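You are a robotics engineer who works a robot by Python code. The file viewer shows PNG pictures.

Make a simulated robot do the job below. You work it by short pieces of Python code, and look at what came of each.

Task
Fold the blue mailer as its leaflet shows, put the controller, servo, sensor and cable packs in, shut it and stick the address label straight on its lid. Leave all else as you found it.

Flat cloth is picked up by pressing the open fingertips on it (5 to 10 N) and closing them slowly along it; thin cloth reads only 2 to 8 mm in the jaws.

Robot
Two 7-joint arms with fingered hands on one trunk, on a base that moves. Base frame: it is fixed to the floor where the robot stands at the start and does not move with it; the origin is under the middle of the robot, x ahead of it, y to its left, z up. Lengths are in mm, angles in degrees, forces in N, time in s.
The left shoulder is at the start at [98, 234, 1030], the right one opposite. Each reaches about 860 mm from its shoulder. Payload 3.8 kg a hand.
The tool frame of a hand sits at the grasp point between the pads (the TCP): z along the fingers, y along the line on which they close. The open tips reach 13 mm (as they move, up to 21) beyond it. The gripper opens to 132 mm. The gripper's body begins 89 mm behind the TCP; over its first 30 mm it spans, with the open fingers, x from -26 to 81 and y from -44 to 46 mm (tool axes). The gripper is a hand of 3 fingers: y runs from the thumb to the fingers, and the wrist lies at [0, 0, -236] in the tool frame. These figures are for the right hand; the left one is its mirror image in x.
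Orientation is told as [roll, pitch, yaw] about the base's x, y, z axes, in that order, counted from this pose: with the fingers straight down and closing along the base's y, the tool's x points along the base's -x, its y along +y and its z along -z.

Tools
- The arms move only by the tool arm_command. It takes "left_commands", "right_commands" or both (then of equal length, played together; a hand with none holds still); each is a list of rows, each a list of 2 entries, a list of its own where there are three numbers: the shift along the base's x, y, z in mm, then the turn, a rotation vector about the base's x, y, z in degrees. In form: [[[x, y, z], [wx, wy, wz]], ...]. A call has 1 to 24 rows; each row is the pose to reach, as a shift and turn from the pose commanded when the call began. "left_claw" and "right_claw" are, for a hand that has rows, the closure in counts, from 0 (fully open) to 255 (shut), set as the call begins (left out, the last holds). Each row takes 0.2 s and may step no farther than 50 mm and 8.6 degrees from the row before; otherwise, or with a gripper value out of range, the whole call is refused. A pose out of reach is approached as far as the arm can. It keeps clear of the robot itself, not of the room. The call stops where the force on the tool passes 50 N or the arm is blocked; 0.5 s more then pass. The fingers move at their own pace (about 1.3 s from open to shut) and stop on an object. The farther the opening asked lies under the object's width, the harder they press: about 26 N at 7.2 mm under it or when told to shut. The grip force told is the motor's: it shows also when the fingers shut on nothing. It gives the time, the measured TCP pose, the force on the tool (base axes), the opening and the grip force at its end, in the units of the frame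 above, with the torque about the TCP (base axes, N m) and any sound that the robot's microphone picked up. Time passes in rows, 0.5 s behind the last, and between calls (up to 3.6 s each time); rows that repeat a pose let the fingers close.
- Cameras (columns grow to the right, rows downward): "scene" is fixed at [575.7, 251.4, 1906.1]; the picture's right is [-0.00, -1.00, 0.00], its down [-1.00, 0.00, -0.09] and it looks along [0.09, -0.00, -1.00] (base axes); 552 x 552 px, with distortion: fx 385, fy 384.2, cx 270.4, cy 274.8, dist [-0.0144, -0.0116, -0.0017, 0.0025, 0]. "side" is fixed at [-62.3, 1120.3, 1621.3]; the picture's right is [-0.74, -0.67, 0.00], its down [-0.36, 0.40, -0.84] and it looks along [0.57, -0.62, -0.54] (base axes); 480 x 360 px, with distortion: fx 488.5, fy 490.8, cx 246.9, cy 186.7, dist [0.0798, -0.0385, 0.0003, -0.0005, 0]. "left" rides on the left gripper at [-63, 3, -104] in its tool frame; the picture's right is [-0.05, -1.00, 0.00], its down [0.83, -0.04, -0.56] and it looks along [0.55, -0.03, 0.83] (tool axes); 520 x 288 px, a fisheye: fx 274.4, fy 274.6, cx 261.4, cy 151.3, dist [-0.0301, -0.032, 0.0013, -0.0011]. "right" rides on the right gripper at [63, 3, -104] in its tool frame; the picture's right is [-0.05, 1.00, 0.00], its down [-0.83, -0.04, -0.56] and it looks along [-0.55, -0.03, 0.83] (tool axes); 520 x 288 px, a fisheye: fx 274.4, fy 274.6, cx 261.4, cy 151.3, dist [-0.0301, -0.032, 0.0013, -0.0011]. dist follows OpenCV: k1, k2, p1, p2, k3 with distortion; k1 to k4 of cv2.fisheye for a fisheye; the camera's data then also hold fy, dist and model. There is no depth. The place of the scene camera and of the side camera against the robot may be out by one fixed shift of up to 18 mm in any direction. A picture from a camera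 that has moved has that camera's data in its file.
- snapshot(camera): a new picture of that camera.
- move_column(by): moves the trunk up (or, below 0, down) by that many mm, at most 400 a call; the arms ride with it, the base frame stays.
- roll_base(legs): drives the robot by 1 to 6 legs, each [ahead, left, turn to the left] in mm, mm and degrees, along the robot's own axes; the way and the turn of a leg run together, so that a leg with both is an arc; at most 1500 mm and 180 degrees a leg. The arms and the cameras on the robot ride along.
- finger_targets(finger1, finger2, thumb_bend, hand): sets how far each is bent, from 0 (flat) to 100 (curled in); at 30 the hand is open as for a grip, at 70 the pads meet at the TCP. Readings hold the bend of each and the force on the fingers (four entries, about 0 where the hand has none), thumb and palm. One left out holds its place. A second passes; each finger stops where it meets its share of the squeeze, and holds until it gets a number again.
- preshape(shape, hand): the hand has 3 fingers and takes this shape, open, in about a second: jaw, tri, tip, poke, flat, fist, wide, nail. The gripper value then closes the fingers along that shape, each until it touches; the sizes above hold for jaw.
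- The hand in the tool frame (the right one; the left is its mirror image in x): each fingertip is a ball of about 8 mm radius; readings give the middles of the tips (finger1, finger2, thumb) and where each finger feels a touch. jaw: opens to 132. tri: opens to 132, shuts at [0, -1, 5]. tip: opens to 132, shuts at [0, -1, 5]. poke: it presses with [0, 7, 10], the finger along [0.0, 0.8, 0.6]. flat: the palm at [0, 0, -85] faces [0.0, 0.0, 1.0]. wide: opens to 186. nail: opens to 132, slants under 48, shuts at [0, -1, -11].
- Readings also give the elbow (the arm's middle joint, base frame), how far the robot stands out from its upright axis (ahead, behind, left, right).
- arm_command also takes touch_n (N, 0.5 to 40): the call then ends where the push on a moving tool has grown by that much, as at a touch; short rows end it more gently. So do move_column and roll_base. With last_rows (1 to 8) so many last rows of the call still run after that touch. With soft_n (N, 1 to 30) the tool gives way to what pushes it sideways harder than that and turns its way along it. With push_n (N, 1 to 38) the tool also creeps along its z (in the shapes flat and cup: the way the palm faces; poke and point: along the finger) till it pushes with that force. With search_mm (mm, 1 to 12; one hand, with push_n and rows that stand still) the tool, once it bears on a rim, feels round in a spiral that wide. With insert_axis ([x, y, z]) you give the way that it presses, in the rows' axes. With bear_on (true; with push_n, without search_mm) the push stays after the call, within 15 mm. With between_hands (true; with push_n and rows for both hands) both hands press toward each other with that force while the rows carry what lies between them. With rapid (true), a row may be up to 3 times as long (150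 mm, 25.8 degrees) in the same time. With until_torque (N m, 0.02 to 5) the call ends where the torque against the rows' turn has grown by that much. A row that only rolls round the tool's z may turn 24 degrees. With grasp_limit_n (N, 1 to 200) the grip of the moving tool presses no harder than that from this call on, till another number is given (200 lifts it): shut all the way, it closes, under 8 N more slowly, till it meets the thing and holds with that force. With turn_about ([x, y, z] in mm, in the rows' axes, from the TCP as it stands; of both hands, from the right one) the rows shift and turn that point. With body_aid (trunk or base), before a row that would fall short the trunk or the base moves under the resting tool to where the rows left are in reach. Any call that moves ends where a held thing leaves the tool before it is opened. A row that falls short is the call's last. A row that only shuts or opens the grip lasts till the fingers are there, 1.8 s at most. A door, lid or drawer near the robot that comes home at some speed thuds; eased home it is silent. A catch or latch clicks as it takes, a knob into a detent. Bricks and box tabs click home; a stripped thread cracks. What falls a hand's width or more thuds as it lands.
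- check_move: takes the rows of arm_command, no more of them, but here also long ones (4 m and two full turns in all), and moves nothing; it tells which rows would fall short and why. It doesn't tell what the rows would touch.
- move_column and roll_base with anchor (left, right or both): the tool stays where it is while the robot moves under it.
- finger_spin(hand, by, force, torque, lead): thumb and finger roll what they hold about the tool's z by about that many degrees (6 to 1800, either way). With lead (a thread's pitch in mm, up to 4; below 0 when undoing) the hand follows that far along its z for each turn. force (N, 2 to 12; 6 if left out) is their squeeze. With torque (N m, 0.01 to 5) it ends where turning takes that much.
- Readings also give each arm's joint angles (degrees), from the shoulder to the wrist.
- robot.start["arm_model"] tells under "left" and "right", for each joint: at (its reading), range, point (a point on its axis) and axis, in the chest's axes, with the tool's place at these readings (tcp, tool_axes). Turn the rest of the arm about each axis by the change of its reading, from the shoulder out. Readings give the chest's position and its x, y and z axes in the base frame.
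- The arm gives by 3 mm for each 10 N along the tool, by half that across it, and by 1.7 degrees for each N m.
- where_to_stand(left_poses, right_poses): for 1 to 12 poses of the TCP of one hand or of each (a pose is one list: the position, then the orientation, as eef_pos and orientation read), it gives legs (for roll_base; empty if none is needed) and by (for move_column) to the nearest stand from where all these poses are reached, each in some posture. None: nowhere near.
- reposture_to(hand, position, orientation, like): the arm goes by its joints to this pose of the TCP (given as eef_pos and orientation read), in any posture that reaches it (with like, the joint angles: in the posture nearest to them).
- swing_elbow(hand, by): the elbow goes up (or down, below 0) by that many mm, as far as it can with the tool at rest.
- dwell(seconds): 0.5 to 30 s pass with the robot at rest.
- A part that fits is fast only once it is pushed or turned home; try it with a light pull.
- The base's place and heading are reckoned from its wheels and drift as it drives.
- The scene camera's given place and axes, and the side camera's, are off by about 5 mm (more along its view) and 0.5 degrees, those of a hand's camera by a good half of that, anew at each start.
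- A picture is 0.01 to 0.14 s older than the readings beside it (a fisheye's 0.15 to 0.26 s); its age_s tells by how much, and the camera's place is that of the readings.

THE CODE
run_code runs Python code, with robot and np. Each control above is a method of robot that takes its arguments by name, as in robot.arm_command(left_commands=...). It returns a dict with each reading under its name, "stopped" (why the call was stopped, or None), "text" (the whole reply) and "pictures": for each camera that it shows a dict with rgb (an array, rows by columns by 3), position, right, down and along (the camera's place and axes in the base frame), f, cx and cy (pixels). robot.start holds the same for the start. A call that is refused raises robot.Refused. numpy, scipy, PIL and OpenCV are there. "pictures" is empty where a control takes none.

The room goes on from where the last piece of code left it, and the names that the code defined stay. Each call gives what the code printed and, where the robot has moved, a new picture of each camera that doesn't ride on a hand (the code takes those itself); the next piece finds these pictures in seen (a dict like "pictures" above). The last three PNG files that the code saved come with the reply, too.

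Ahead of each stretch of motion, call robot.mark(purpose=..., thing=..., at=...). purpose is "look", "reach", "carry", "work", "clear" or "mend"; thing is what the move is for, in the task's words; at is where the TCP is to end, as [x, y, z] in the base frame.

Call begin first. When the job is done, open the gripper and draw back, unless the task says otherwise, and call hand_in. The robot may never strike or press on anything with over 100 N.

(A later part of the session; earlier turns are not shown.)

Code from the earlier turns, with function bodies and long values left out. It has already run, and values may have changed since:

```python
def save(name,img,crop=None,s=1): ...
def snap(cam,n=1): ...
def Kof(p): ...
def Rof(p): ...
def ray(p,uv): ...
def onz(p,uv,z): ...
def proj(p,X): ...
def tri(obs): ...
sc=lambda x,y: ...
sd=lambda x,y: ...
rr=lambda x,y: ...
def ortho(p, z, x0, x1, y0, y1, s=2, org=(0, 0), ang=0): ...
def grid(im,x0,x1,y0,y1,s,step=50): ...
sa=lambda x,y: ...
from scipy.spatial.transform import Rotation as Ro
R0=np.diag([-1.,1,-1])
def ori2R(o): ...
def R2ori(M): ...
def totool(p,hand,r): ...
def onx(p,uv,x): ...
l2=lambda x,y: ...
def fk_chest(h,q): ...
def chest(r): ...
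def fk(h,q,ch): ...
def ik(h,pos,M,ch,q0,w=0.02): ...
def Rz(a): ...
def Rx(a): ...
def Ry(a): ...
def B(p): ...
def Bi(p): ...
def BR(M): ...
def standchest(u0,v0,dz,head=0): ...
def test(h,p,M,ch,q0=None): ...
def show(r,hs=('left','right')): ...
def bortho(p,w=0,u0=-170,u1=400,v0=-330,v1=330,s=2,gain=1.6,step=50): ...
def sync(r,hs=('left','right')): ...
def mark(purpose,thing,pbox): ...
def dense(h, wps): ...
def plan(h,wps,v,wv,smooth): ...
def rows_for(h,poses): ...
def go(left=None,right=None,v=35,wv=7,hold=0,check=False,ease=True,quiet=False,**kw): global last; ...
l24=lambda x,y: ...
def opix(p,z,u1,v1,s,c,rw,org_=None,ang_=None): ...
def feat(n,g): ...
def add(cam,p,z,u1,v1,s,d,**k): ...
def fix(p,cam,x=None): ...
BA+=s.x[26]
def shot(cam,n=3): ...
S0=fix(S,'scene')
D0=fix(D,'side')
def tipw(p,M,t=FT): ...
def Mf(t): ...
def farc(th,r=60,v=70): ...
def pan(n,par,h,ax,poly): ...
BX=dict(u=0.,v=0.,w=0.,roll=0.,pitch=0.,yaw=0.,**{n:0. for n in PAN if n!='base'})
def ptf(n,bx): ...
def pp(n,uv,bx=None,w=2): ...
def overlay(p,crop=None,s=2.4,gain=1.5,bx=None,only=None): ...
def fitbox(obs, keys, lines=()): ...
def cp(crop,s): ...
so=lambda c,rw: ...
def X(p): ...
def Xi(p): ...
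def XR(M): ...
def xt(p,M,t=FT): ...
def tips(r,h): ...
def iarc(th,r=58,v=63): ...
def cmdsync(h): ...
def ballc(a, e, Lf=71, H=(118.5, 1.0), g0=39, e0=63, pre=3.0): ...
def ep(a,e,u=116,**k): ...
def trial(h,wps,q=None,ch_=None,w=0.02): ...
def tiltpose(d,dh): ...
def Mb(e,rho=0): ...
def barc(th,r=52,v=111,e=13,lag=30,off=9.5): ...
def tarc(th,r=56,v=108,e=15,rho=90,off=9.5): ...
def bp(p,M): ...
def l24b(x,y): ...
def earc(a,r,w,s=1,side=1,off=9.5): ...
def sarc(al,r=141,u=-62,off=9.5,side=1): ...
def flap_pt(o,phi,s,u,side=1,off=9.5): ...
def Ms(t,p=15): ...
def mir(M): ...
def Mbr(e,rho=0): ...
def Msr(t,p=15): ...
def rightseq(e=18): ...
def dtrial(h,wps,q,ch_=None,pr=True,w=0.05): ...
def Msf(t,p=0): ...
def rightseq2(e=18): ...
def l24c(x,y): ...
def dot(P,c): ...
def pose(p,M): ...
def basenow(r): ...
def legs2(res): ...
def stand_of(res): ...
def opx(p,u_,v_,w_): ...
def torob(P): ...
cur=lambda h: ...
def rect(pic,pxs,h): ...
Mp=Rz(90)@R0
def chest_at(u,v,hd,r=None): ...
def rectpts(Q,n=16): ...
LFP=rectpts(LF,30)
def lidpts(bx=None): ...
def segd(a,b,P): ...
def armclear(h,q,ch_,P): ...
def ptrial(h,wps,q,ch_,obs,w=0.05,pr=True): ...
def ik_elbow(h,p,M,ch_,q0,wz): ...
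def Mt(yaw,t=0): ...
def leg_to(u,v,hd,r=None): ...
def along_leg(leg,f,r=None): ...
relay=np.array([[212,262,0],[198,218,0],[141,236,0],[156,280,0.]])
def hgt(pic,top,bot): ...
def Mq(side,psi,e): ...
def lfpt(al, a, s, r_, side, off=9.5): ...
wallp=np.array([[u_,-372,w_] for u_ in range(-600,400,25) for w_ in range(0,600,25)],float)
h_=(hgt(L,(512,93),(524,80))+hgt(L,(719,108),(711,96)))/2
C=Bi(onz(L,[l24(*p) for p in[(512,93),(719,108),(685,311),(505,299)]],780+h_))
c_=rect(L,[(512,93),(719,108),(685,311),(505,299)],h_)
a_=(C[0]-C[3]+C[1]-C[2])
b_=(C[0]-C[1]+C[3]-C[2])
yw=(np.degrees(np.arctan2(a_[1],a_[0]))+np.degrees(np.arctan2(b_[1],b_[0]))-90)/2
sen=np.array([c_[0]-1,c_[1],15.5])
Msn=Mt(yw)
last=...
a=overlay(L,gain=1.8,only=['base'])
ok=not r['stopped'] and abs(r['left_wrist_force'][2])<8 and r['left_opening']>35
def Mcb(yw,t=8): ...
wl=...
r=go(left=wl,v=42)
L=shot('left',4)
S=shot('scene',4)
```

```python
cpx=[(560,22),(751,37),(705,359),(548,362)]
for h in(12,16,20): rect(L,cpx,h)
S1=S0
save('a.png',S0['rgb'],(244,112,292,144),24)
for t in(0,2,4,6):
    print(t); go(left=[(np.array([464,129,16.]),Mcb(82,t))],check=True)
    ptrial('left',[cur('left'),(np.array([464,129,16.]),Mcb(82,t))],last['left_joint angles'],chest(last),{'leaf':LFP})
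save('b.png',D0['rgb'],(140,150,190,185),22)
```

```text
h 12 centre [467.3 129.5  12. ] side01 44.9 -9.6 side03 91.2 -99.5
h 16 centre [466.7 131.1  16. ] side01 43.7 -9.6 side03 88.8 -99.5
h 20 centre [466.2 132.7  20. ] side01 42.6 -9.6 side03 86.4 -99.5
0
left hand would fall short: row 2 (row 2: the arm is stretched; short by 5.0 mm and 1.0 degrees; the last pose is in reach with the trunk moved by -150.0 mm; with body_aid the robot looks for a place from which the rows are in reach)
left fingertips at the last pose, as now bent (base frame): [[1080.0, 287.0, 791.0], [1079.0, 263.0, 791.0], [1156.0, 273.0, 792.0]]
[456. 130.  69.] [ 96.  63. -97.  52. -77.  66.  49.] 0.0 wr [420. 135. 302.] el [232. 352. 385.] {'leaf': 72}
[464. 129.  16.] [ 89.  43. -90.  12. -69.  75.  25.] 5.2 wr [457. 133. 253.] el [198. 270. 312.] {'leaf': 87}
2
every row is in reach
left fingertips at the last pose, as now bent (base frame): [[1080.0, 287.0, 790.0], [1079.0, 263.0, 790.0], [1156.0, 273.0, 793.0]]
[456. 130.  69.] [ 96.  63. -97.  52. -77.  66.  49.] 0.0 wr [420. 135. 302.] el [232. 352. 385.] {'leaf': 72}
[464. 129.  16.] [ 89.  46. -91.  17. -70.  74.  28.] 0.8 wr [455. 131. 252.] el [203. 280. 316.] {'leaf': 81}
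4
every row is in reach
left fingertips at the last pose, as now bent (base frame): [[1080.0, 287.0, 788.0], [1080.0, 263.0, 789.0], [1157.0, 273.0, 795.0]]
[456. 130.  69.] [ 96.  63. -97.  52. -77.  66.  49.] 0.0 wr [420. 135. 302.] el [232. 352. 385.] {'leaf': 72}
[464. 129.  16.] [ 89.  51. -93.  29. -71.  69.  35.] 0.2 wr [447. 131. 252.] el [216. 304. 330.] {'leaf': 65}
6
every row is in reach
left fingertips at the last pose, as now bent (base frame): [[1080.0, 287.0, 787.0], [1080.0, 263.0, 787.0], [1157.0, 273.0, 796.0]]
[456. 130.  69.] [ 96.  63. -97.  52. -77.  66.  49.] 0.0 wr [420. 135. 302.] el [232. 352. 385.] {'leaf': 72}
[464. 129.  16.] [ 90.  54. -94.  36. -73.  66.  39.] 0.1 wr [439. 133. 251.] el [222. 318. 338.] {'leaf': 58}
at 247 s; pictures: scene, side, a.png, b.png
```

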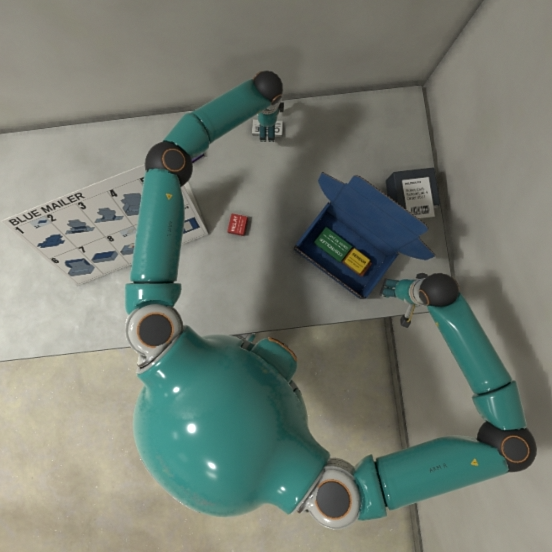

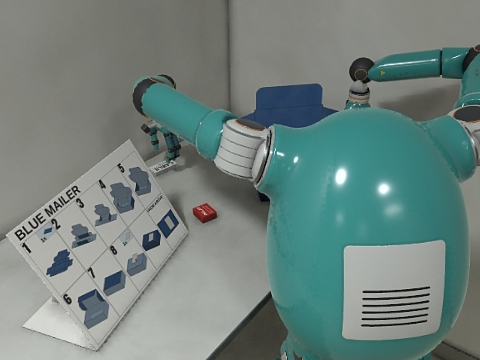

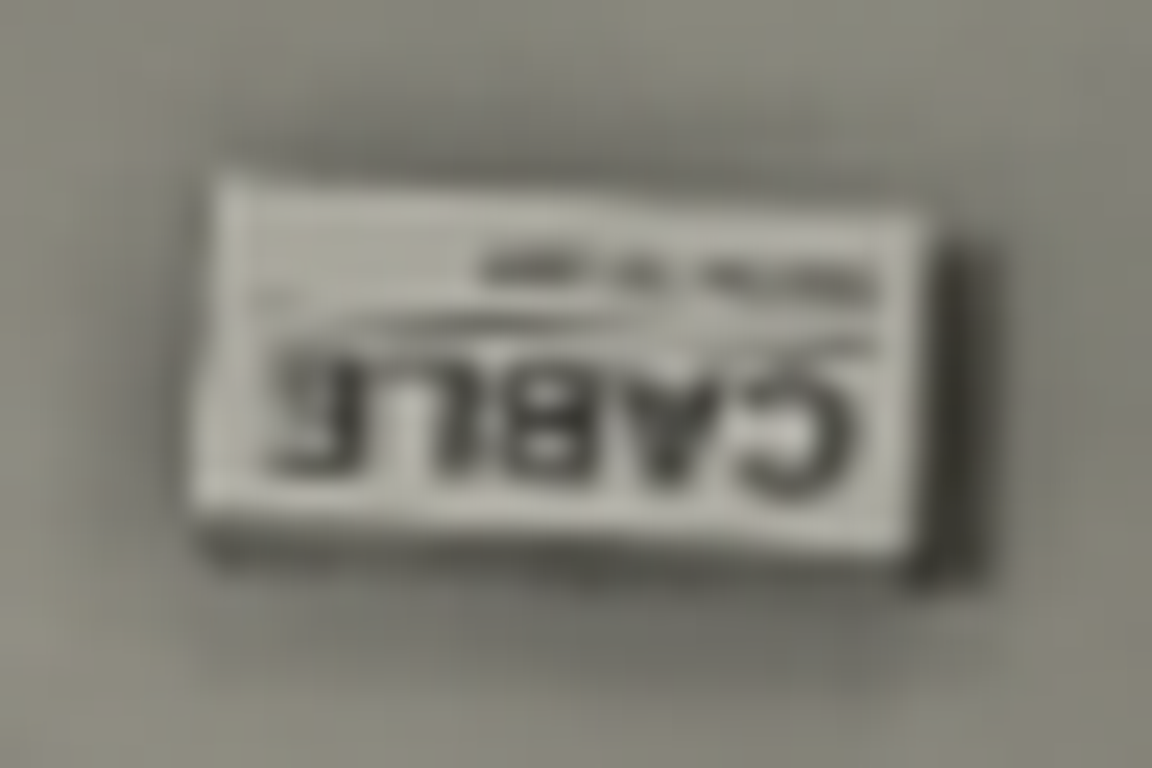

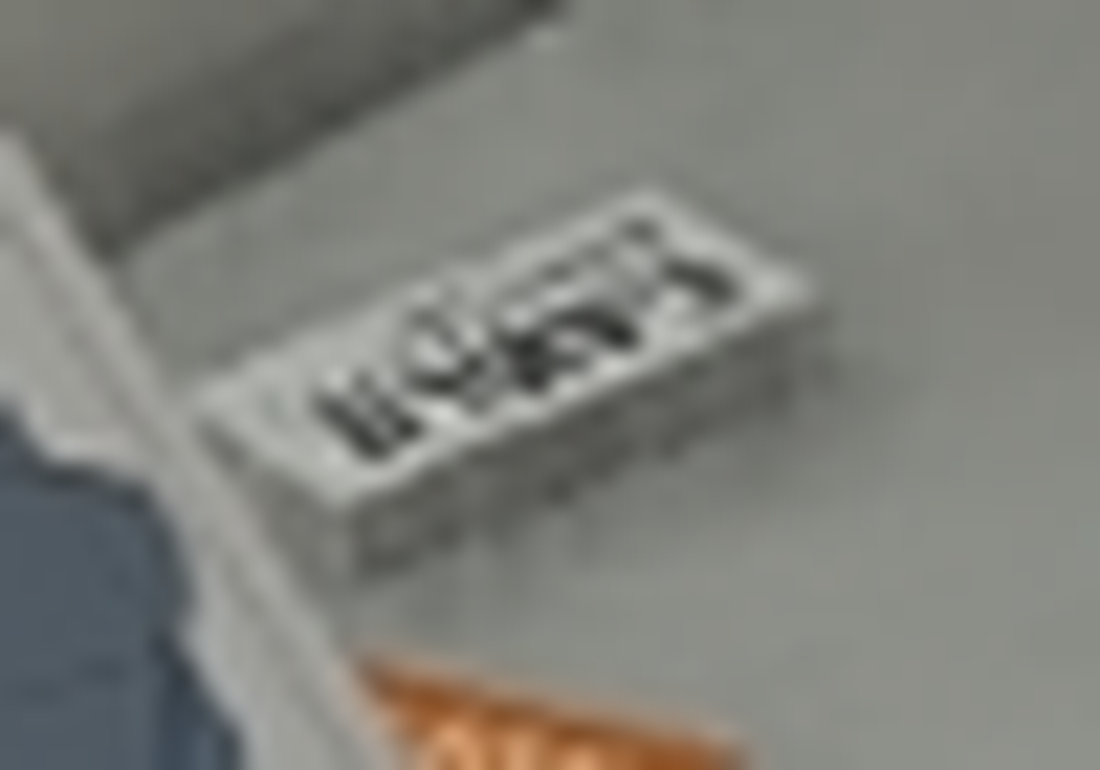

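```python
Mcab=Mt(80.6,-9); cab=np.array([467,131.5,15.4])
print(Mcab[:,2],(cab+np.array([[-12,38.3,4.8],[12,38.3,4.8],[0,-39,4]])@Mcab.T).round(1))
ptrial('left',[cur('left'),(cab+[-3,0,28],Mt(81,-7)),(cab,Mcab)],last['left_joint angles'],chest(last),{'leaf':LFP})
go(left=[(cab+[-3,0,28],Mcb(81,4)@Ry(6)),(cab,Mcab)],check=True,v=15)
print((Mcb(81,4)@Ry(6))[:,2],(Mcb(81,4)@Ry(-6))[:,2])
```

```text
[-0.  -0.2 -1. ] [[431.  148.7   8.8]
 [427.2 125.3  12.5]
 [505.4 124.5  11.4]]
[456. 130.  69.] [ 96.  63. -97.  52. -77.  66.  49.] 0.0 wr [420. 135. 302.] el [232. 352. 385.] {'leaf': 72}
[464. 132.  43.] [ 89.  54. -88.  27. -66.  73.  28.] 0.2 wr [468. 160. 278.] el [222. 319. 339.] {'leaf': 54}
[467. 132.  15.] [ 86.  48. -86.  15. -63.  73.  20.] 0.3 wr [473. 168. 249.] el [210. 297. 312.] {'leaf': 57}
every row is in reach
left fingertips at the last pose, as now bent (base frame): [[1083.0, 290.0, 789.0], [1081.0, 267.0, 792.0], [1159.0, 275.0, 792.0]]
[ 0.1 -0.1 -1. ] [ 0.1  0.1 -1. ]
at 247 s; pictures: scene, side
```

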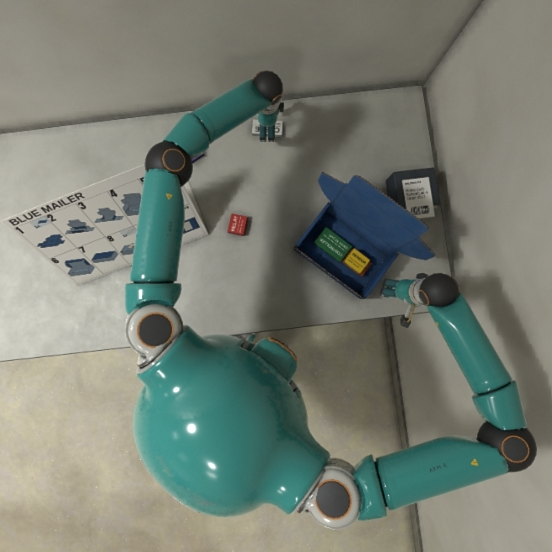

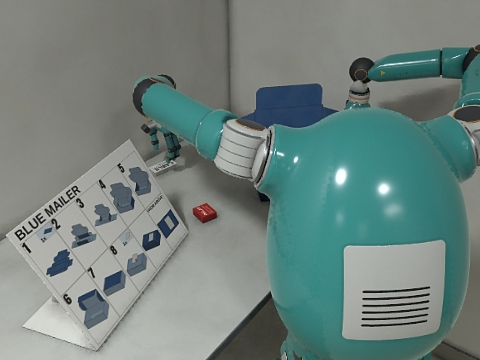

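```python
Mcab=Mcb(80.6,1.2)@Ry(9); cab=np.array([467,131.5,15.9])
mark('reach','cable pack',cab)
r=go(left=[(cab+[-3,0,26],Mcb(81,4)@Ry(6)),(cab,Mcab)],v=14,wv=4); print('leaflet clearance',armclear('left',r['left_joint angles'],chest(r),LFP))
print(Bi(np.array(r['left_fingertips'])@ori2R(r['left_orientation']).T+r['left_eef_pos']))
r=robot.arm_command(left_commands=[[[0,0,0],[0,0,0]]],left_claw=255,grasp_limit_n=12); last=r; show(r,['left'])
L=shot('left',2); save('b.png',L['rgb'],None,2.4)
```

```text
t 248.8 stopped: None
left box [468.4 132.2  17.5] ori [-1.2, 9.2, 86.8] F [ 0.2 -1.6  3.3] open 59.8 ff [2.9, 0.1, 0.0, 0.0, 0.1, 0.1]
   q [86.7, 53.1, -87.6, 25.2, -63.2, 69.2, 24.5] elbow [221.1 321.9 322.7] bend [52.0, 52.0, 52.0] tips [[-12.0, 38.3, 4.8], [11.7, 38.8, 5.1], [-0.2, -39.1, 4.0]]
left_touch [[-15.7, 37.5, 14.1], None, None]
leaflet clearance 43.04739894343024
[[432.6 149.3  10.1]
 [428.2 126.3  13.5]
 [507.  125.3  14.3]]
t 250.3 stopped: None
left box [466.8 131.7  18.4] ori [-1.0, 9.1, 86.9] F [-1.6  0.3  4.4] open 41.5 ff [4.9, 0.1, 0.0, 0.1, 0.7, 0.1]
   q [86.8, 53.2, -87.7, 25.4, -63.2, 69.3, 24.8] elbow [222.7 320.  321.2] bend [58.0, 57.0, 57.0] tips [[-12.8, 28.4, 5.2], [11.6, 30.2, 5.8], [0.0, -31.5, 3.4]]
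left_touch [[-14.8, 26.7, 13.2], None, [-0.1, -22.8, 3.9]]
at 250 s; pictures: scene, side, b.png
```

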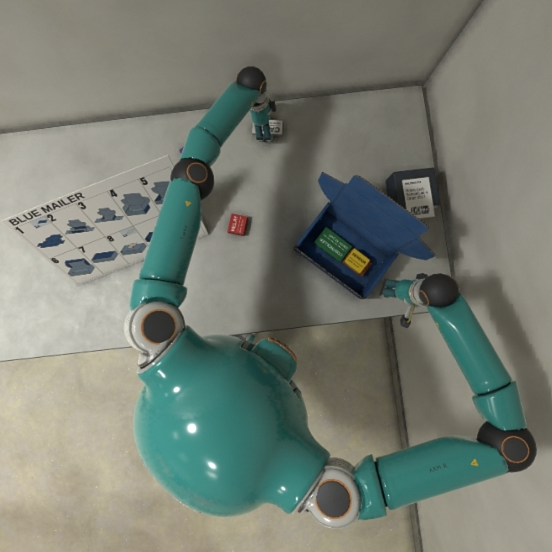

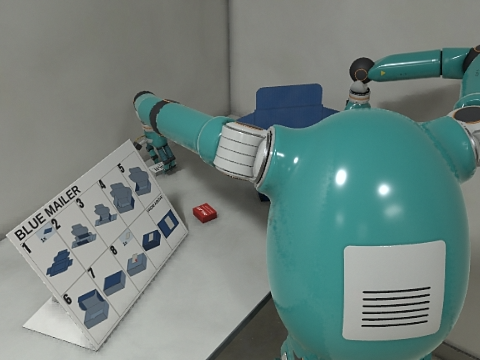

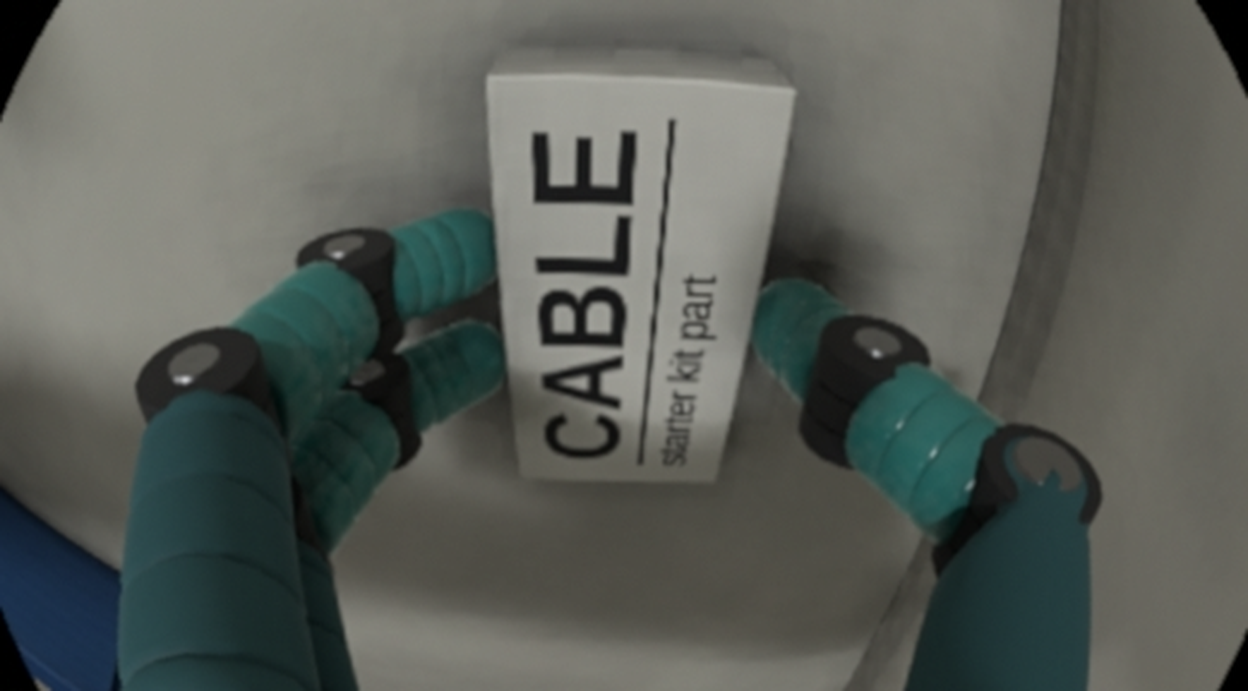

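```python
r=go(left=[(cab+[-.5,0,1.8],Mcab)],hold=3,left_claw=255,grasp_limit_n=14)
L=shot('left',2); save('b.png',L['rgb'],None,2.4)
```

```text
t 251.3 stopped: None
left box [467.2 131.6  18.4] ori [-1.3, 9.0, 86.9] F [ 0.2  0.2 -0.8] open 40.1 ff [6.6, 5.7, 0.1, 0.1, 12.4, 0.0]
   q [86.8, 53.9, -87.8, 27.0, -63.5, 68.7, 25.6] elbow [223.4 322.6 324.5] bend [58.0, 58.0, 58.0] tips [[-12.8, 28.4, 5.2], [11.6, 27.2, 4.8], [-0.2, -28.4, 3.9]]
left_touch [[-11.8, 22.8, 4.9], [11.7, 21.5, 5.1], [-0.5, -21.6, 4.1]]
at 251 s; pictures: scene, side, b.png
```

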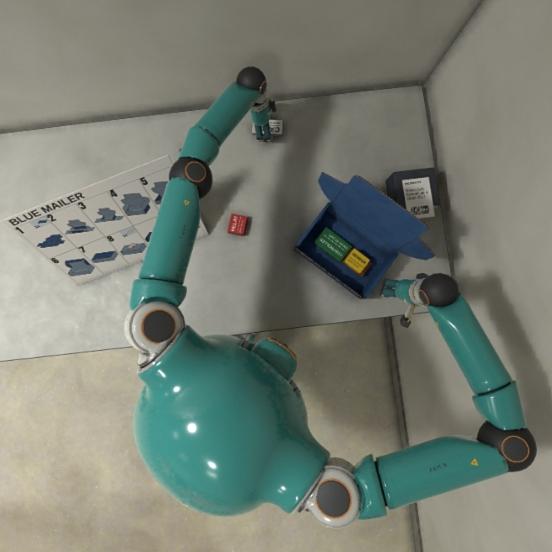

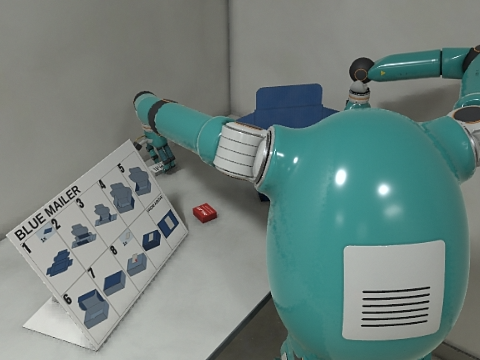

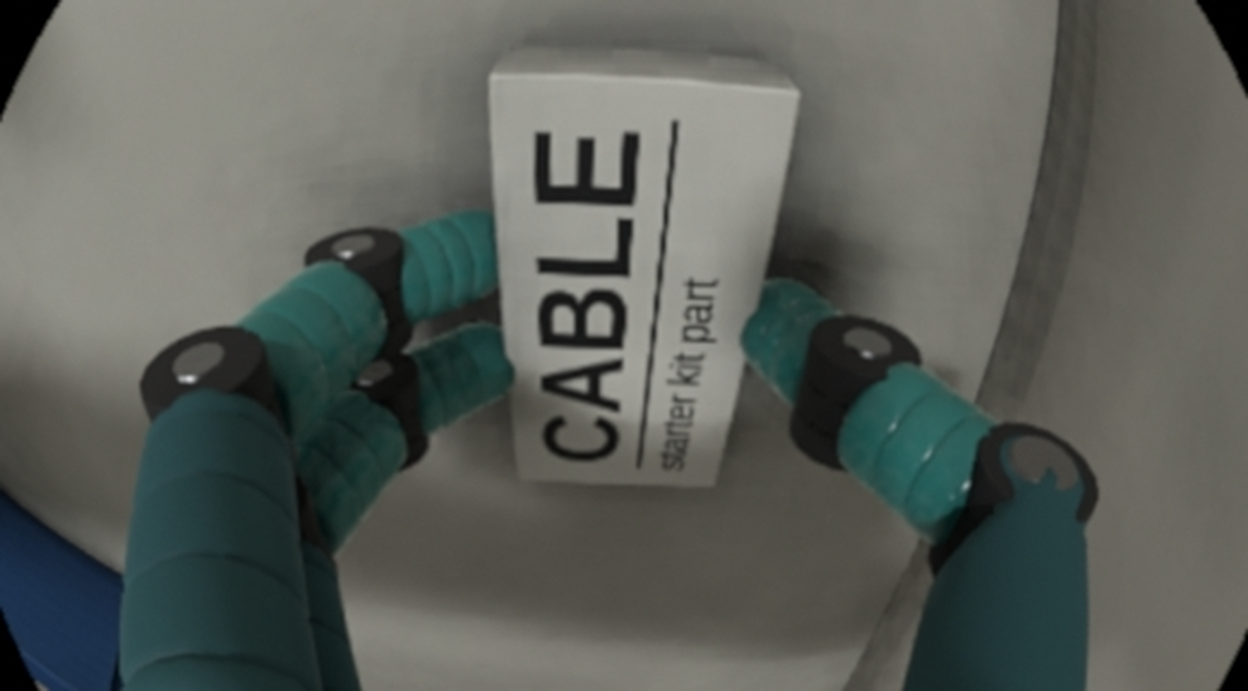

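```python
Mpc=Mcb(90,1.2)@Ry(9)
wl=[(cab+[-22,3,45],Mcb(80,4)@Ry(8)),(np.array([370,140,100.]),Mcb(72,4)@Ry(7)),(np.array([205,140,122.]),Mcb(56,2)@Ry(7)),bp([-2,62,118],Mpc),bp([0,39,80],Mpc),bp([0,38,39],Mpc)]
wr=[bp([-12,-122,118],Msf(0)),bp([-4,-117,95],Msf(0)),bp([-4,-117,60],Msf(0))]
ptrial('left',[cur('left')]+wl,last['left_joint angles'],chest(last),{'leaf':LFP,'lid':lidpts()}); go(left=wl,right=wr,check=True,v=32)
mark('carry','cable pack',wl[-1][0])
r=go(left=wl,right=wr,v=30)
L=shot('left',2); a=overlay(L,gain=1.8,only=['base'])
ok=not r['stopped'] and abs(r['left_wrist_force'][2])<8 and r['left_opening']>35
if ok:
    mark('clear','cable pack',X([0,38,120]))
    r=go(left=[bp([0,38,38.5],Mpc)],hold=1,left_claw=182,quiet=True); show(r,['left'])
L=shot('left',2); Rr=shot('right',2); save('b.png',np.vstack([a,overlay(L,gain=1.8,only=['base'])])); save('c.png',overlay(Rr,gain=1.8,only=['base','rimR']))
```

```text
[467. 132.  18.] [ 87.  54. -88.  27. -64.  69.  25.] 0.0 wr [468. 169. 252.] el [221. 321. 324.] {'leaf': 42, 'lid': 210}
[445. 134.  61.] [ 92.  67. -91.  54. -70.  65.  41.] 0.1 wr [435. 170. 294.] el [236. 379. 374.] {'leaf': 48, 'lid': 186}
[370. 140. 100.] [ 97.  78. -92.  81. -76.  65.  51.] 0.0 wr [363. 172. 334.] el [235. 430. 415.] {'leaf': 61, 'lid': 134}
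[205. 140. 122.] [102.  84. -91. 114. -82.  66.  64.] 0.0 wr [214. 168. 356.] el [229. 455. 440.] {'leaf': 81, 'lid': 91}
[103.  -3. 118.] [106.  57. -89. 101. -81.  67.  70.] 0.0 wr [125.  28. 351.] el [216. 304. 421.] {'leaf': 112, 'lid': 52}
[ 89. -21.  80.] [104.  51. -91.  98. -85.  64.  71.] 0.0 wr [111.   9. 313.] el [208. 279. 399.] {'leaf': 129, 'lid': 52}
[ 88. -21.  39.] [100.  49. -92.  96. -88.  61.  72.] 0.0 wr [110.   9. 272.] el [206. 272. 376.] {'leaf': 119, 'lid': 52}
every row is in reach
left fingertips at the last pose, as now bent (base frame): [[745.0, 109.0, 812.0], [731.0, 90.0, 815.0], [783.0, 66.0, 816.0]]
right fingertips at the last pose, as now bent (base frame): [[670.0, -8.0, 835.0], [688.0, -23.0, 835.0], [646.0, -59.0, 836.0]]
t 255.9 stopped: None
left box [ 88.8 -21.9  39.2] ori [-1.3, 9.1, 52.9] F [0.1 0.3 0.4] open 39.9 ff [4.8, 4.5, 0.0, 0.1, 9.2, 0.0]
   q [101.6, 48.8, -94.0, 96.0, -87.4, 59.4, 72.2] elbow [207.3 271.9 378.5] bend [58.0, 58.0, 58.0] tips [[-12.1, 27.1, 5.6], [11.6, 27.1, 4.8], [0.0, -29.1, 3.7]]
right box [ -21.2 -130.3   60.9] ori [0.1, 0.0, -37.1] F [-0.4 -0.4 -0.2] open 40.0 ff [0.0, 0.0, 0.1, 0.1, 0.1, 0.0]
   q [102.8, 44.9, -90.1, 91.1, -87.2, 72.8, 152.9] elbow [-299.8 -197.7  384.7] bend [58.0, 58.0, 58.0] tips [[11.9, 27.4, 5.2], [-12.0, 25.9, 5.0], [0.2, -28.0, 3.4]]
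left_touch [[-12.2, 21.3, 5.0], [11.4, 20.9, 5.2], [0.0, -22.8, 4.7]]
t 257.2 stopped: None
left box [ 88.9 -21.7  39.3] ori [-1.3, 9.1, 52.9] F [-0.5 -0.  -0.5] open 52.5 ff [0.1, 0.1, 0.0, 0.0, 0.0, 0.0]
   q [101.6, 48.9, -94.0, 96.1, -87.4, 59.4, 72.2] elbow [207.3 271.9 378.5] bend [54.0, 54.0, 54.0] tips [[-12.0, 33.6, 5.4], [11.9, 34.4, 5.5], [0.4, -35.0, 3.9]]
at 257 s; pictures: scene, side, b.png, c.png
```

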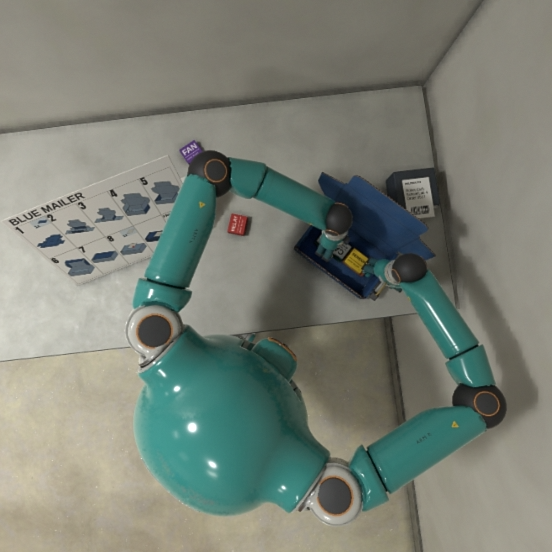

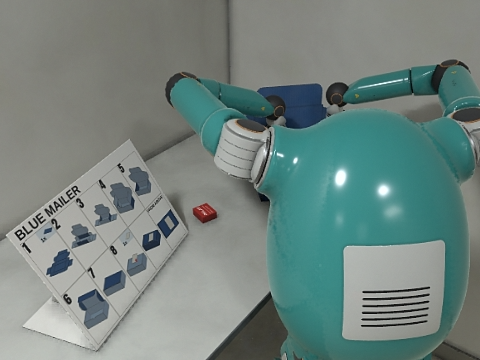

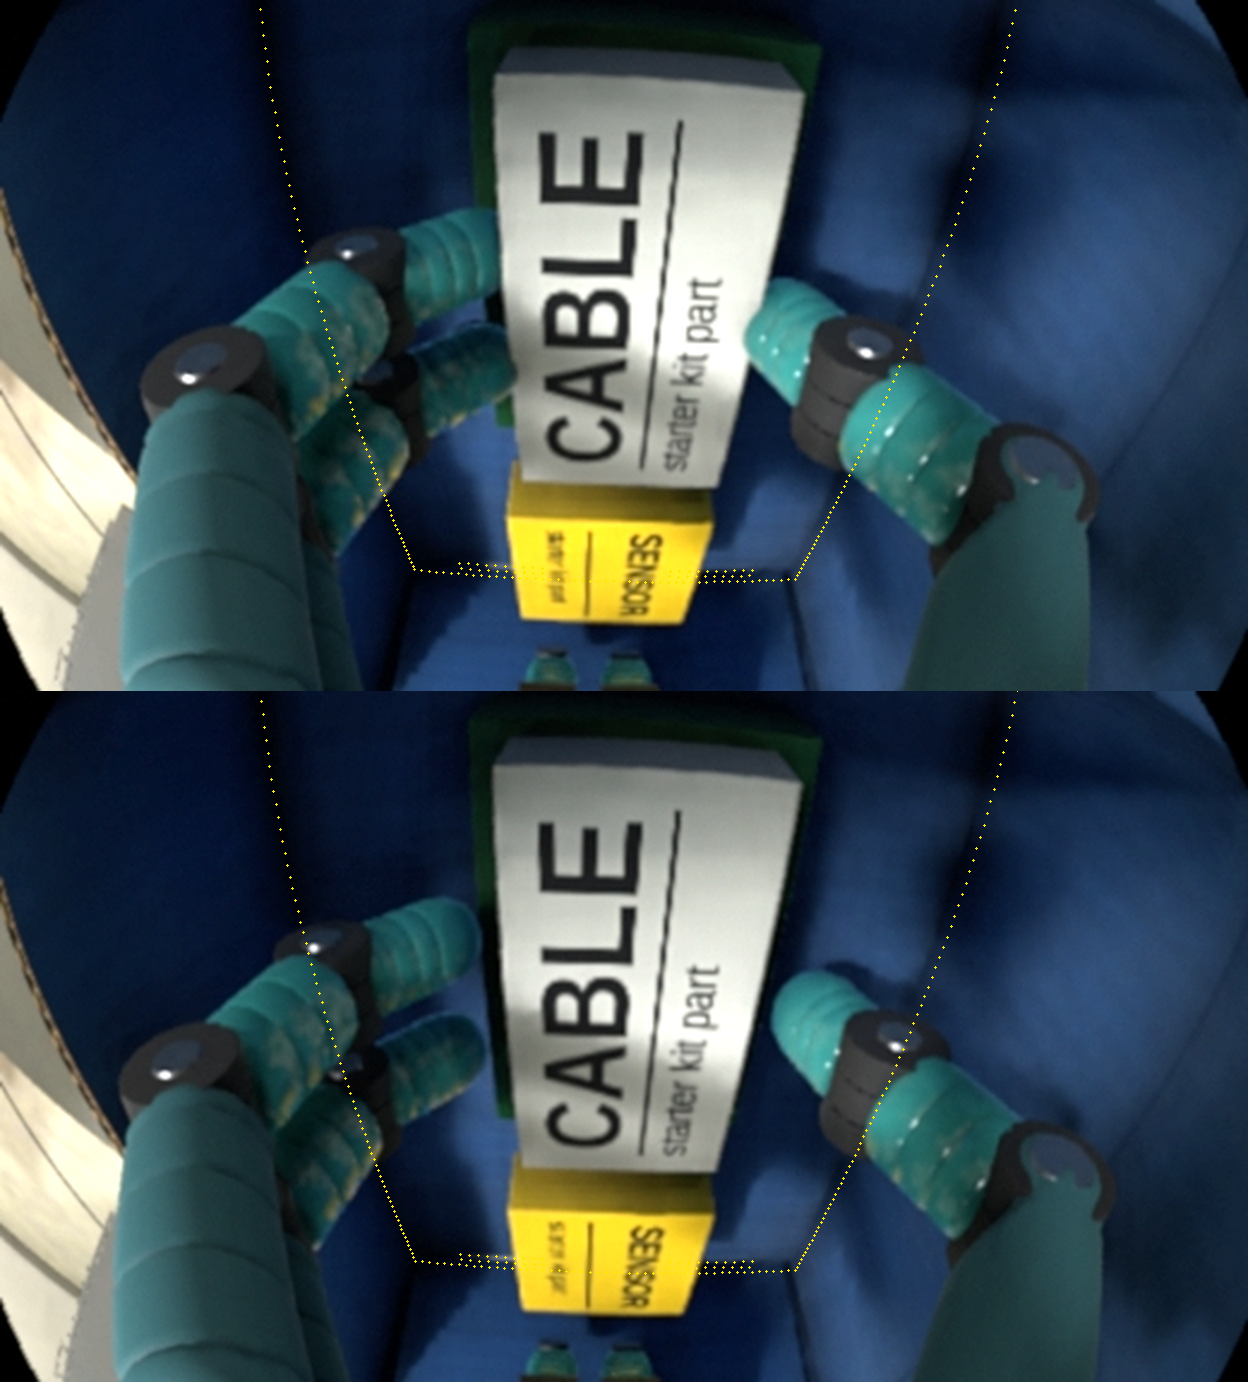

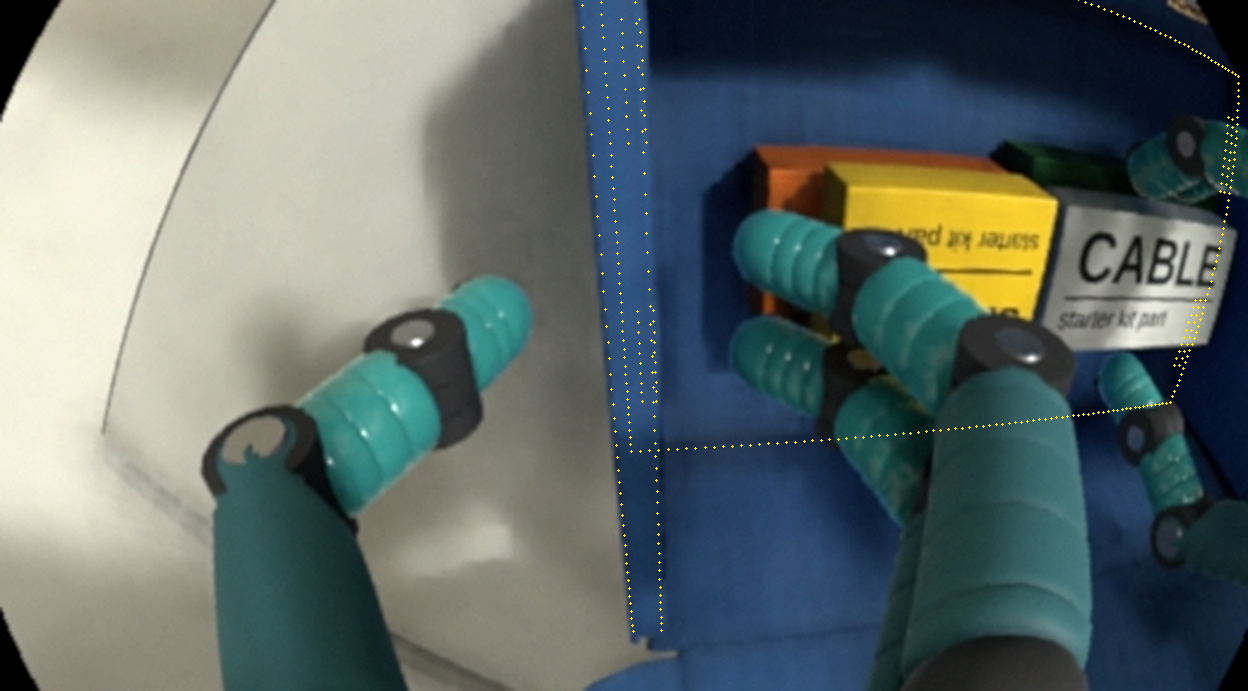

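```python
BXnow=dict(BX)
def Mi(side,psi,e,rho=90):
    M=Rz(90-psi)@Mb(e,rho); return M if side==1 else mir(M)
def rear(side,rho): return np.array([-12.*side,74,5]) if rho>0 else np.array([0,-75,4.])
def l2path(side,psi,e,rho):
    return [xt(lfpt(al,a,s_,r_,side),Mi(side,psi,e,rho),rear(side,rho)) for al,a,s_,r_ in((94,0,100,62),(88,45,100,54),(85,93,105,42),(60,93,108,38),(40,93,110,35))]
def best_start(h,pose_,ch_,wz):
    bq=None
    for q0 in([90,60,-80,100,-90,60,0],[90,60,-80,100,-90,60,130],[90,60,-80,100,-90,60,-130]):
        q=ik_elbow(h,*pose_,ch_,q0,wz); p_,M_,_=fk(h,q,ch_); e=np.linalg.norm(p_-B(pose_[0]))+200*Ro.from_matrix(M_@BR(pose_[1]).T).magnitude()+.01*abs(q[6])
        if bq is None or e<bq[0]: bq=(e,q)
    return bq[1]
FS=(-560,240,-16); chF=chest_at(*FS); BX.update(u=55,v=60,yaw=-14)
for side,h in((1,'left'),(-1,'right')):
    for rho in(90,-90):
        print(h,rho); path=l2path(side,55,35,rho)
        ptrial(h,path[::2],best_start(h,path[0],chF,330),chF,{'leaf':LFP} if side==1 else {'wall':wallp})
print('label')
for fl in(0,180):
    Ml=Ry(-70)@Rz(90+fl)@R0
    Ml=Ry(-70)@Rz(-90+fl)@R0
    path=[(np.array([90,-272,70.]),Ml),(np.array([138,-272,68.]),Ml),(np.array([120,-200,130.]),Ml),bp([-47,-17,100],Ml)]
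    print(fl,Ml[:,1].round(2),Ml[:,0].round(2)); ptrial('right',path,best_start('right',path[0],chF,200),chF,{'wall':wallp})
BX.update(BXnow)
```

```text
left 90
[115. 188. 168.] [  80.   64.  -62.   86.  -75.   33. -116.] 0.0 wr [ 46. 368. 303.] el [-149.  594.  330.] {'leaf': 148}
[ 36. 151. 169.] [  80.   66.  -65.  105. -101.   30.  -84.] 0.1 wr [-33. 332. 305.] el [-153.  604.  336.] {'leaf': 187}
[-18. 165. 112.] [  67.   66.  -62.  114. -122.   29.  -71.] 0.1 wr [-87. 346. 248.] el [-175.  628.  295.] {'leaf': 229}
left -90
[117. 180. 177.] [ 80.  63. -61.  85. -76.  35.  65.] 0.0 wr [ 48. 361. 312.] el [-146.  588.  330.] {'leaf': 155}
[ 38. 144. 179.] [  80.   65.  -63.  104. -101.   32.   96.] 0.1 wr [-31. 324. 314.] el [-150.  598.  336.] {'leaf': 193}
[-16. 157. 121.] [  69.   65.  -61.  114. -121.   30.  109.] 0.0 wr [-85. 338. 257.] el [-171.  622.  296.] {'leaf': 235}
right 90
[ 48. -81. 168.] [  81.   62.  -62.   79.  -64.   37. -130.] 0.0 wr [ -98. -208.  303.] el [-389. -273.  330.] {'wall': 40}
[ -4. -12. 169.] [  84.   68.  -71.  101.  -84.   26. -102.] 0.1 wr [-150. -139.  305.] el [-406. -286.  355.] {'wall': 26}
[-58.   2. 112.] [  75.   70.  -71.  111. -105.   21.  -86.] 0.1 wr [-205. -126.  248.] el [-435. -298.  328.] {'wall': 14}
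right -90
[ 53. -75. 177.] [ 81.  61. -61.  79. -66.  38.  52.] 0.0 wr [ -93. -202.  312.] el [-384. -269.  330.] {'wall': 43}
[  1.  -6. 179.] [ 84.  67. -68. 100. -85.  29.  80.] 0.1 wr [-145. -133.  314.] el [-401. -283.  351.] {'wall': 29}
[-53.   7. 121.] [  74.   69.  -69.  111. -105.   23.   95.] 0.1 wr [-199. -120.  257.] el [-431. -296.  325.] {'wall': 16}
label
0 [0.3 0.  0.9] [-0.  1. -0.]
[  90. -272.   70.] [ 55.  49. -34.  64.  60. -13.  -1.] 0.0 wr [-132. -272.  151.] el [-426. -245.  200.] {'wall': 49}
[ 138. -272.   68.] [ 63.  38. -27.  46.  83. -16. -35.] 0.3 wr [ -84. -272.  149.] el [-370. -202.  202.] {'wall': 53}
[ 120. -200.  130.] [ 54.  34. -13.  74.  36. -34.   3.] 0.2 wr [-102. -200.  211.] el [-397. -189.  161.] {'wall': 77}
[  5.  55. 100.] [ 33.  -6. -22. 105. -35. -58.  31.] 0.0 wr [-210.  109.  181.] el [-470.   30.   56.] {'wall': 141}
180 [-0.3  0.  -0.9] [-0. -1. -0.]
[  90. -272.   70.] [  55.   49.  -34.   64. -120.   13.   -1.] 0.0 wr [-132. -272.  151.] el [-426. -245.  200.] {'wall': 49}
[ 138. -272.   68.] [ 63.  38. -27.  46. -98.  16. -35.] 0.3 wr [ -84. -272.  149.] el [-370. -202.  202.] {'wall': 53}
[ 120. -200.  130.] [  54.   34.  -13.   74. -144.   34.    2.] 0.2 wr [-102. -200.  211.] el [-397. -189.  161.] {'wall': 77}
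[  5.  55. 100.] [  23.  -23.    4.  104. -164.   31.  -36.] 70.2 wr [-230.   31.  120.] el [-513.  113.   65.] {'wall': 141}
at 257 s; pictures: none, as the robot has not moved
```

```python
ch=chest(last)
def crease(bx=None):
    bx=bx or BX; P_=Xi(pp('lid',[(302,0),(152,0)],bx,w=1)); d=P_[0]-P_[1]; return P_[0],np.degrees(np.arctan2(d[0],d[2]))
cz,lean=crease(); print(cz,lean)
def tk(a,r_=40,v_=85,fw=0,pitch=20):
    A=lean-a-np.degrees(fw/225); M=Ry(A)@Mb(pitch,-90)
    return xt(cz+[-fw,v_,0]+Ry(A)@[0,0,r_],M,np.array([0,0,4.]))
wl=[bp([0,42,95],Mpc),bp([-5,90,150],Mb(65,-90)),bp([35,170,250],Mb(35,-90)),tk(0,54,135)]
wt=[tk(0)]+[tk(a,fw=a*.15) for a in range(10,111,10)]
ptrial('left',[cur('left')]+wl+wt[::3],last['left_joint angles'],ch,{'leaf':LFP,'lid':lidpts()})
wr=[bp([-10,-117,58],Msf(0,25))]
ptrial('right',[cur('right')]+wr,last['right_joint angles'],ch,{'wall':wallp})
go(left=wl,right=wr,check=True,v=35,wv=8)
```

```text
[ 96.   -0.  225.2] 4.000000000000014
[ 89. -22.  39.] [102.  49. -94.  96. -87.  59.  72.] 0.0 wr [111.   9. 273.] el [207. 270. 382.] {'leaf': 123, 'lid': 52}
[ 91. -18.  95.] [106.  52. -91.  99. -83.  64.  71.] 0.0 wr [113.  12. 328.] el [210. 282. 412.] {'leaf': 136, 'lid': 51}
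[120.  20. 150.] [100.  70. -83. 106. -70.  58.  56.] 0.0 wr [189.  92. 364.] el [235. 383. 418.] {'leaf': 102, 'lid': 52}
[205.  50. 250.] [ 84.  84. -65.  91. -32.  62.  17.] 0.0 wr [338. 191. 386.] el [234. 470. 400.] {'leaf': 77, 'lid': 53}
[230. -17. 280.] [ 84.  69. -61.  69. -22.  70.  12.] 0.0 wr [387. 140. 361.] el [239. 400. 363.] {'leaf': 47, 'lid': 77}
[195. -53. 266.] [ 85.  66. -62.  72. -24.  63.  13.] 0.0 wr [352. 104. 347.] el [238. 381. 355.] {'leaf': 46, 'lid': 25}
[176. -35. 262.] [ 73.  74. -53.  93. -29.  44. -11.] 0.0 wr [302. 152. 334.] el [237. 444. 341.] {'leaf': 24, 'lid': 26}
[161. -20. 247.] [ 54.  73. -38. 105. -34.  30. -41.] 0.0 wr [264. 188. 289.] el [224. 484. 294.] {'leaf': -6, 'lid': 40}
[153. -13. 226.] [ 38.  59. -22. 105. -40.  31. -75.] 0.0 wr [247. 204. 226.] el [187. 496. 203.] {'leaf': -23, 'lid': 41}
[ -21. -130.   61.] [103.  45. -90.  91. -87.  73. 153.] 0.0 wr [ -22. -131.  297.] el [-300. -198.  383.] {'wall': 114}
[ -26. -127.   58.] [  83.   48.  -72.  115. -129.   82.  172.] 0.1 wr [-98. -58. 272.] el [-355. -209.  299.] {'wall': 103}
every row is in reach
left fingertips at the last pose, as now bent (base frame): [[873.0, 124.0, 1050.0], [869.0, 116.0, 1072.0], [927.0, 79.0, 1057.0]]
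right fingertips at the last pose, as now bent (base frame): [[668.0, -6.0, 829.0], [684.0, -20.0, 839.0], [642.0, -57.0, 835.0]]
at 257 s; pictures: scene, side
```

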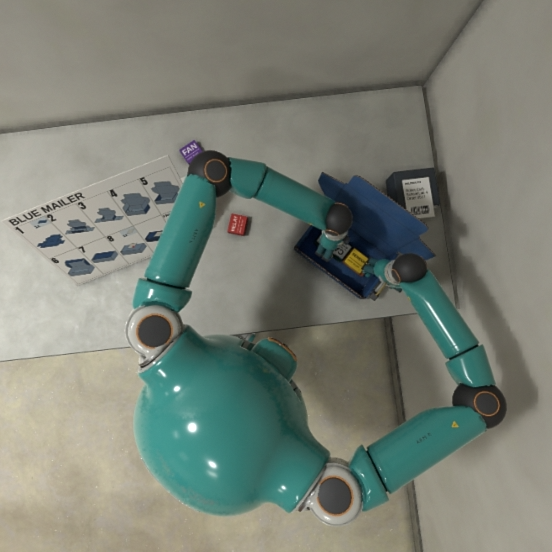

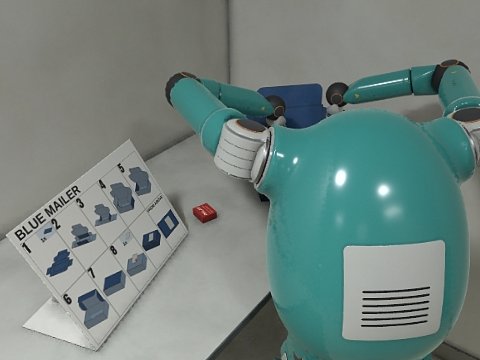

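```python
wl=[bp([0,42,95],Mpc),bp([-8,85,150],Mb(68,-90))]
wr=[bp([-20,-117,58],Msf(0,12))]
mark('clear','cable pack',wl[-1][0])
r=go(left=wl,right=wr,v=30)
mark('reach','blue mailer',wr[-1][0])
r=robot.arm_command(right_commands=[[[0,0,0],[0,0,0]]],right_claw=255,grasp_limit_n=200); last=r; show(r,['right'])
prr=Xi(Bi(r['right_eef_pos'])); Mrr=Rz(-BX['yaw']-BA)@ori2R(r['right_orientation'])
FS=(-560,255,-16); leg=leg_to(*FS); b0,h0=basenow(last); rel=Rz(-h0)@(np.array([BX['u']-b0[0],BX['v']-b0[1],0])); dm=1e9
for f in np.linspace(0,1,30):
    b,h=along_leg(leg,f); c_=b+Rz(h)@rel; yw=BX['yaw']+h-h0
    l=(relay-c_)@Rz(yw); dm=min(dm,np.hypot(np.maximum(abs(l[:,0])-82,0),np.maximum(abs(l[:,1])-123,0)).min())
print(leg,'relay gap',dm,c_,yw)
Rr=shot('right',2); save('c.png',overlay(Rr,gain=1.8,only=['base','rimR'])); S=shot('scene',4); save('a.png',overlay(S,(240,170,460,350),6,1.3))
```

```text
t 258.9 stopped: None
left box [115.5  18.4 149.1] ori [-0.2, 22.0, 52.5] F [-0.8 -0.2  0. ] open 53.0 ff [0.1, 0.1, 0.1, 0.0, 0.0, 0.0]
   q [102.6, 68.5, -84.5, 106.1, -72.0, 59.5, 59.0] elbow [229.5 371.4 425.3] bend [54.0, 54.0, 54.0] tips [[-12.0, 33.6, 5.4], [11.9, 34.4, 5.5], [-0.9, -36.2, 4.3]]
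right box [ -33.5 -118.9   58.1] ori [-0.1, -11.8, -37.2] F [-0.5  0.2  0.4] open 40.0 ff [0.0, 0.1, 0.0, 0.0, 0.1, 0.0]
   q [103.8, 49.1, -94.1, 106.8, -103.3, 66.8, 169.9] elbow [-322.8 -202.4  393.8] bend [58.0, 58.0, 58.0] tips [[11.9, 27.4, 5.2], [-12.0, 25.9, 5.0], [0.2, -28.0, 3.4]]
t 261.1 stopped: None
right box [ -33.3 -118.9   58.1] ori [-0.1, -11.8, -37.2] F [ 0.6 -0.5  0.6] open 5.8 ff [11.9, 10.5, 0.0, 0.0, 22.7, 0.0]
   q [103.8, 49.0, -94.0, 106.7, -103.2, 66.8, 169.8] elbow [-322.8 -202.4  393.8] bend [70.0, 69.0, 68.0] tips [[12.6, 8.8, 5.0], [-12.2, 9.0, 4.0], [0.2, -11.8, 3.0]]
right_touch [[10.8, 4.2, 4.4], [-11.4, 4.0, 4.3], [-0.3, -5.1, 3.0]]
[-198.5, -178.6, 32.1] relay gap 61.15738028157818 [-67.2 151.6   0. ] -11.422066238993068
at 261 s; pictures: scene, side, c.png, a.png
```

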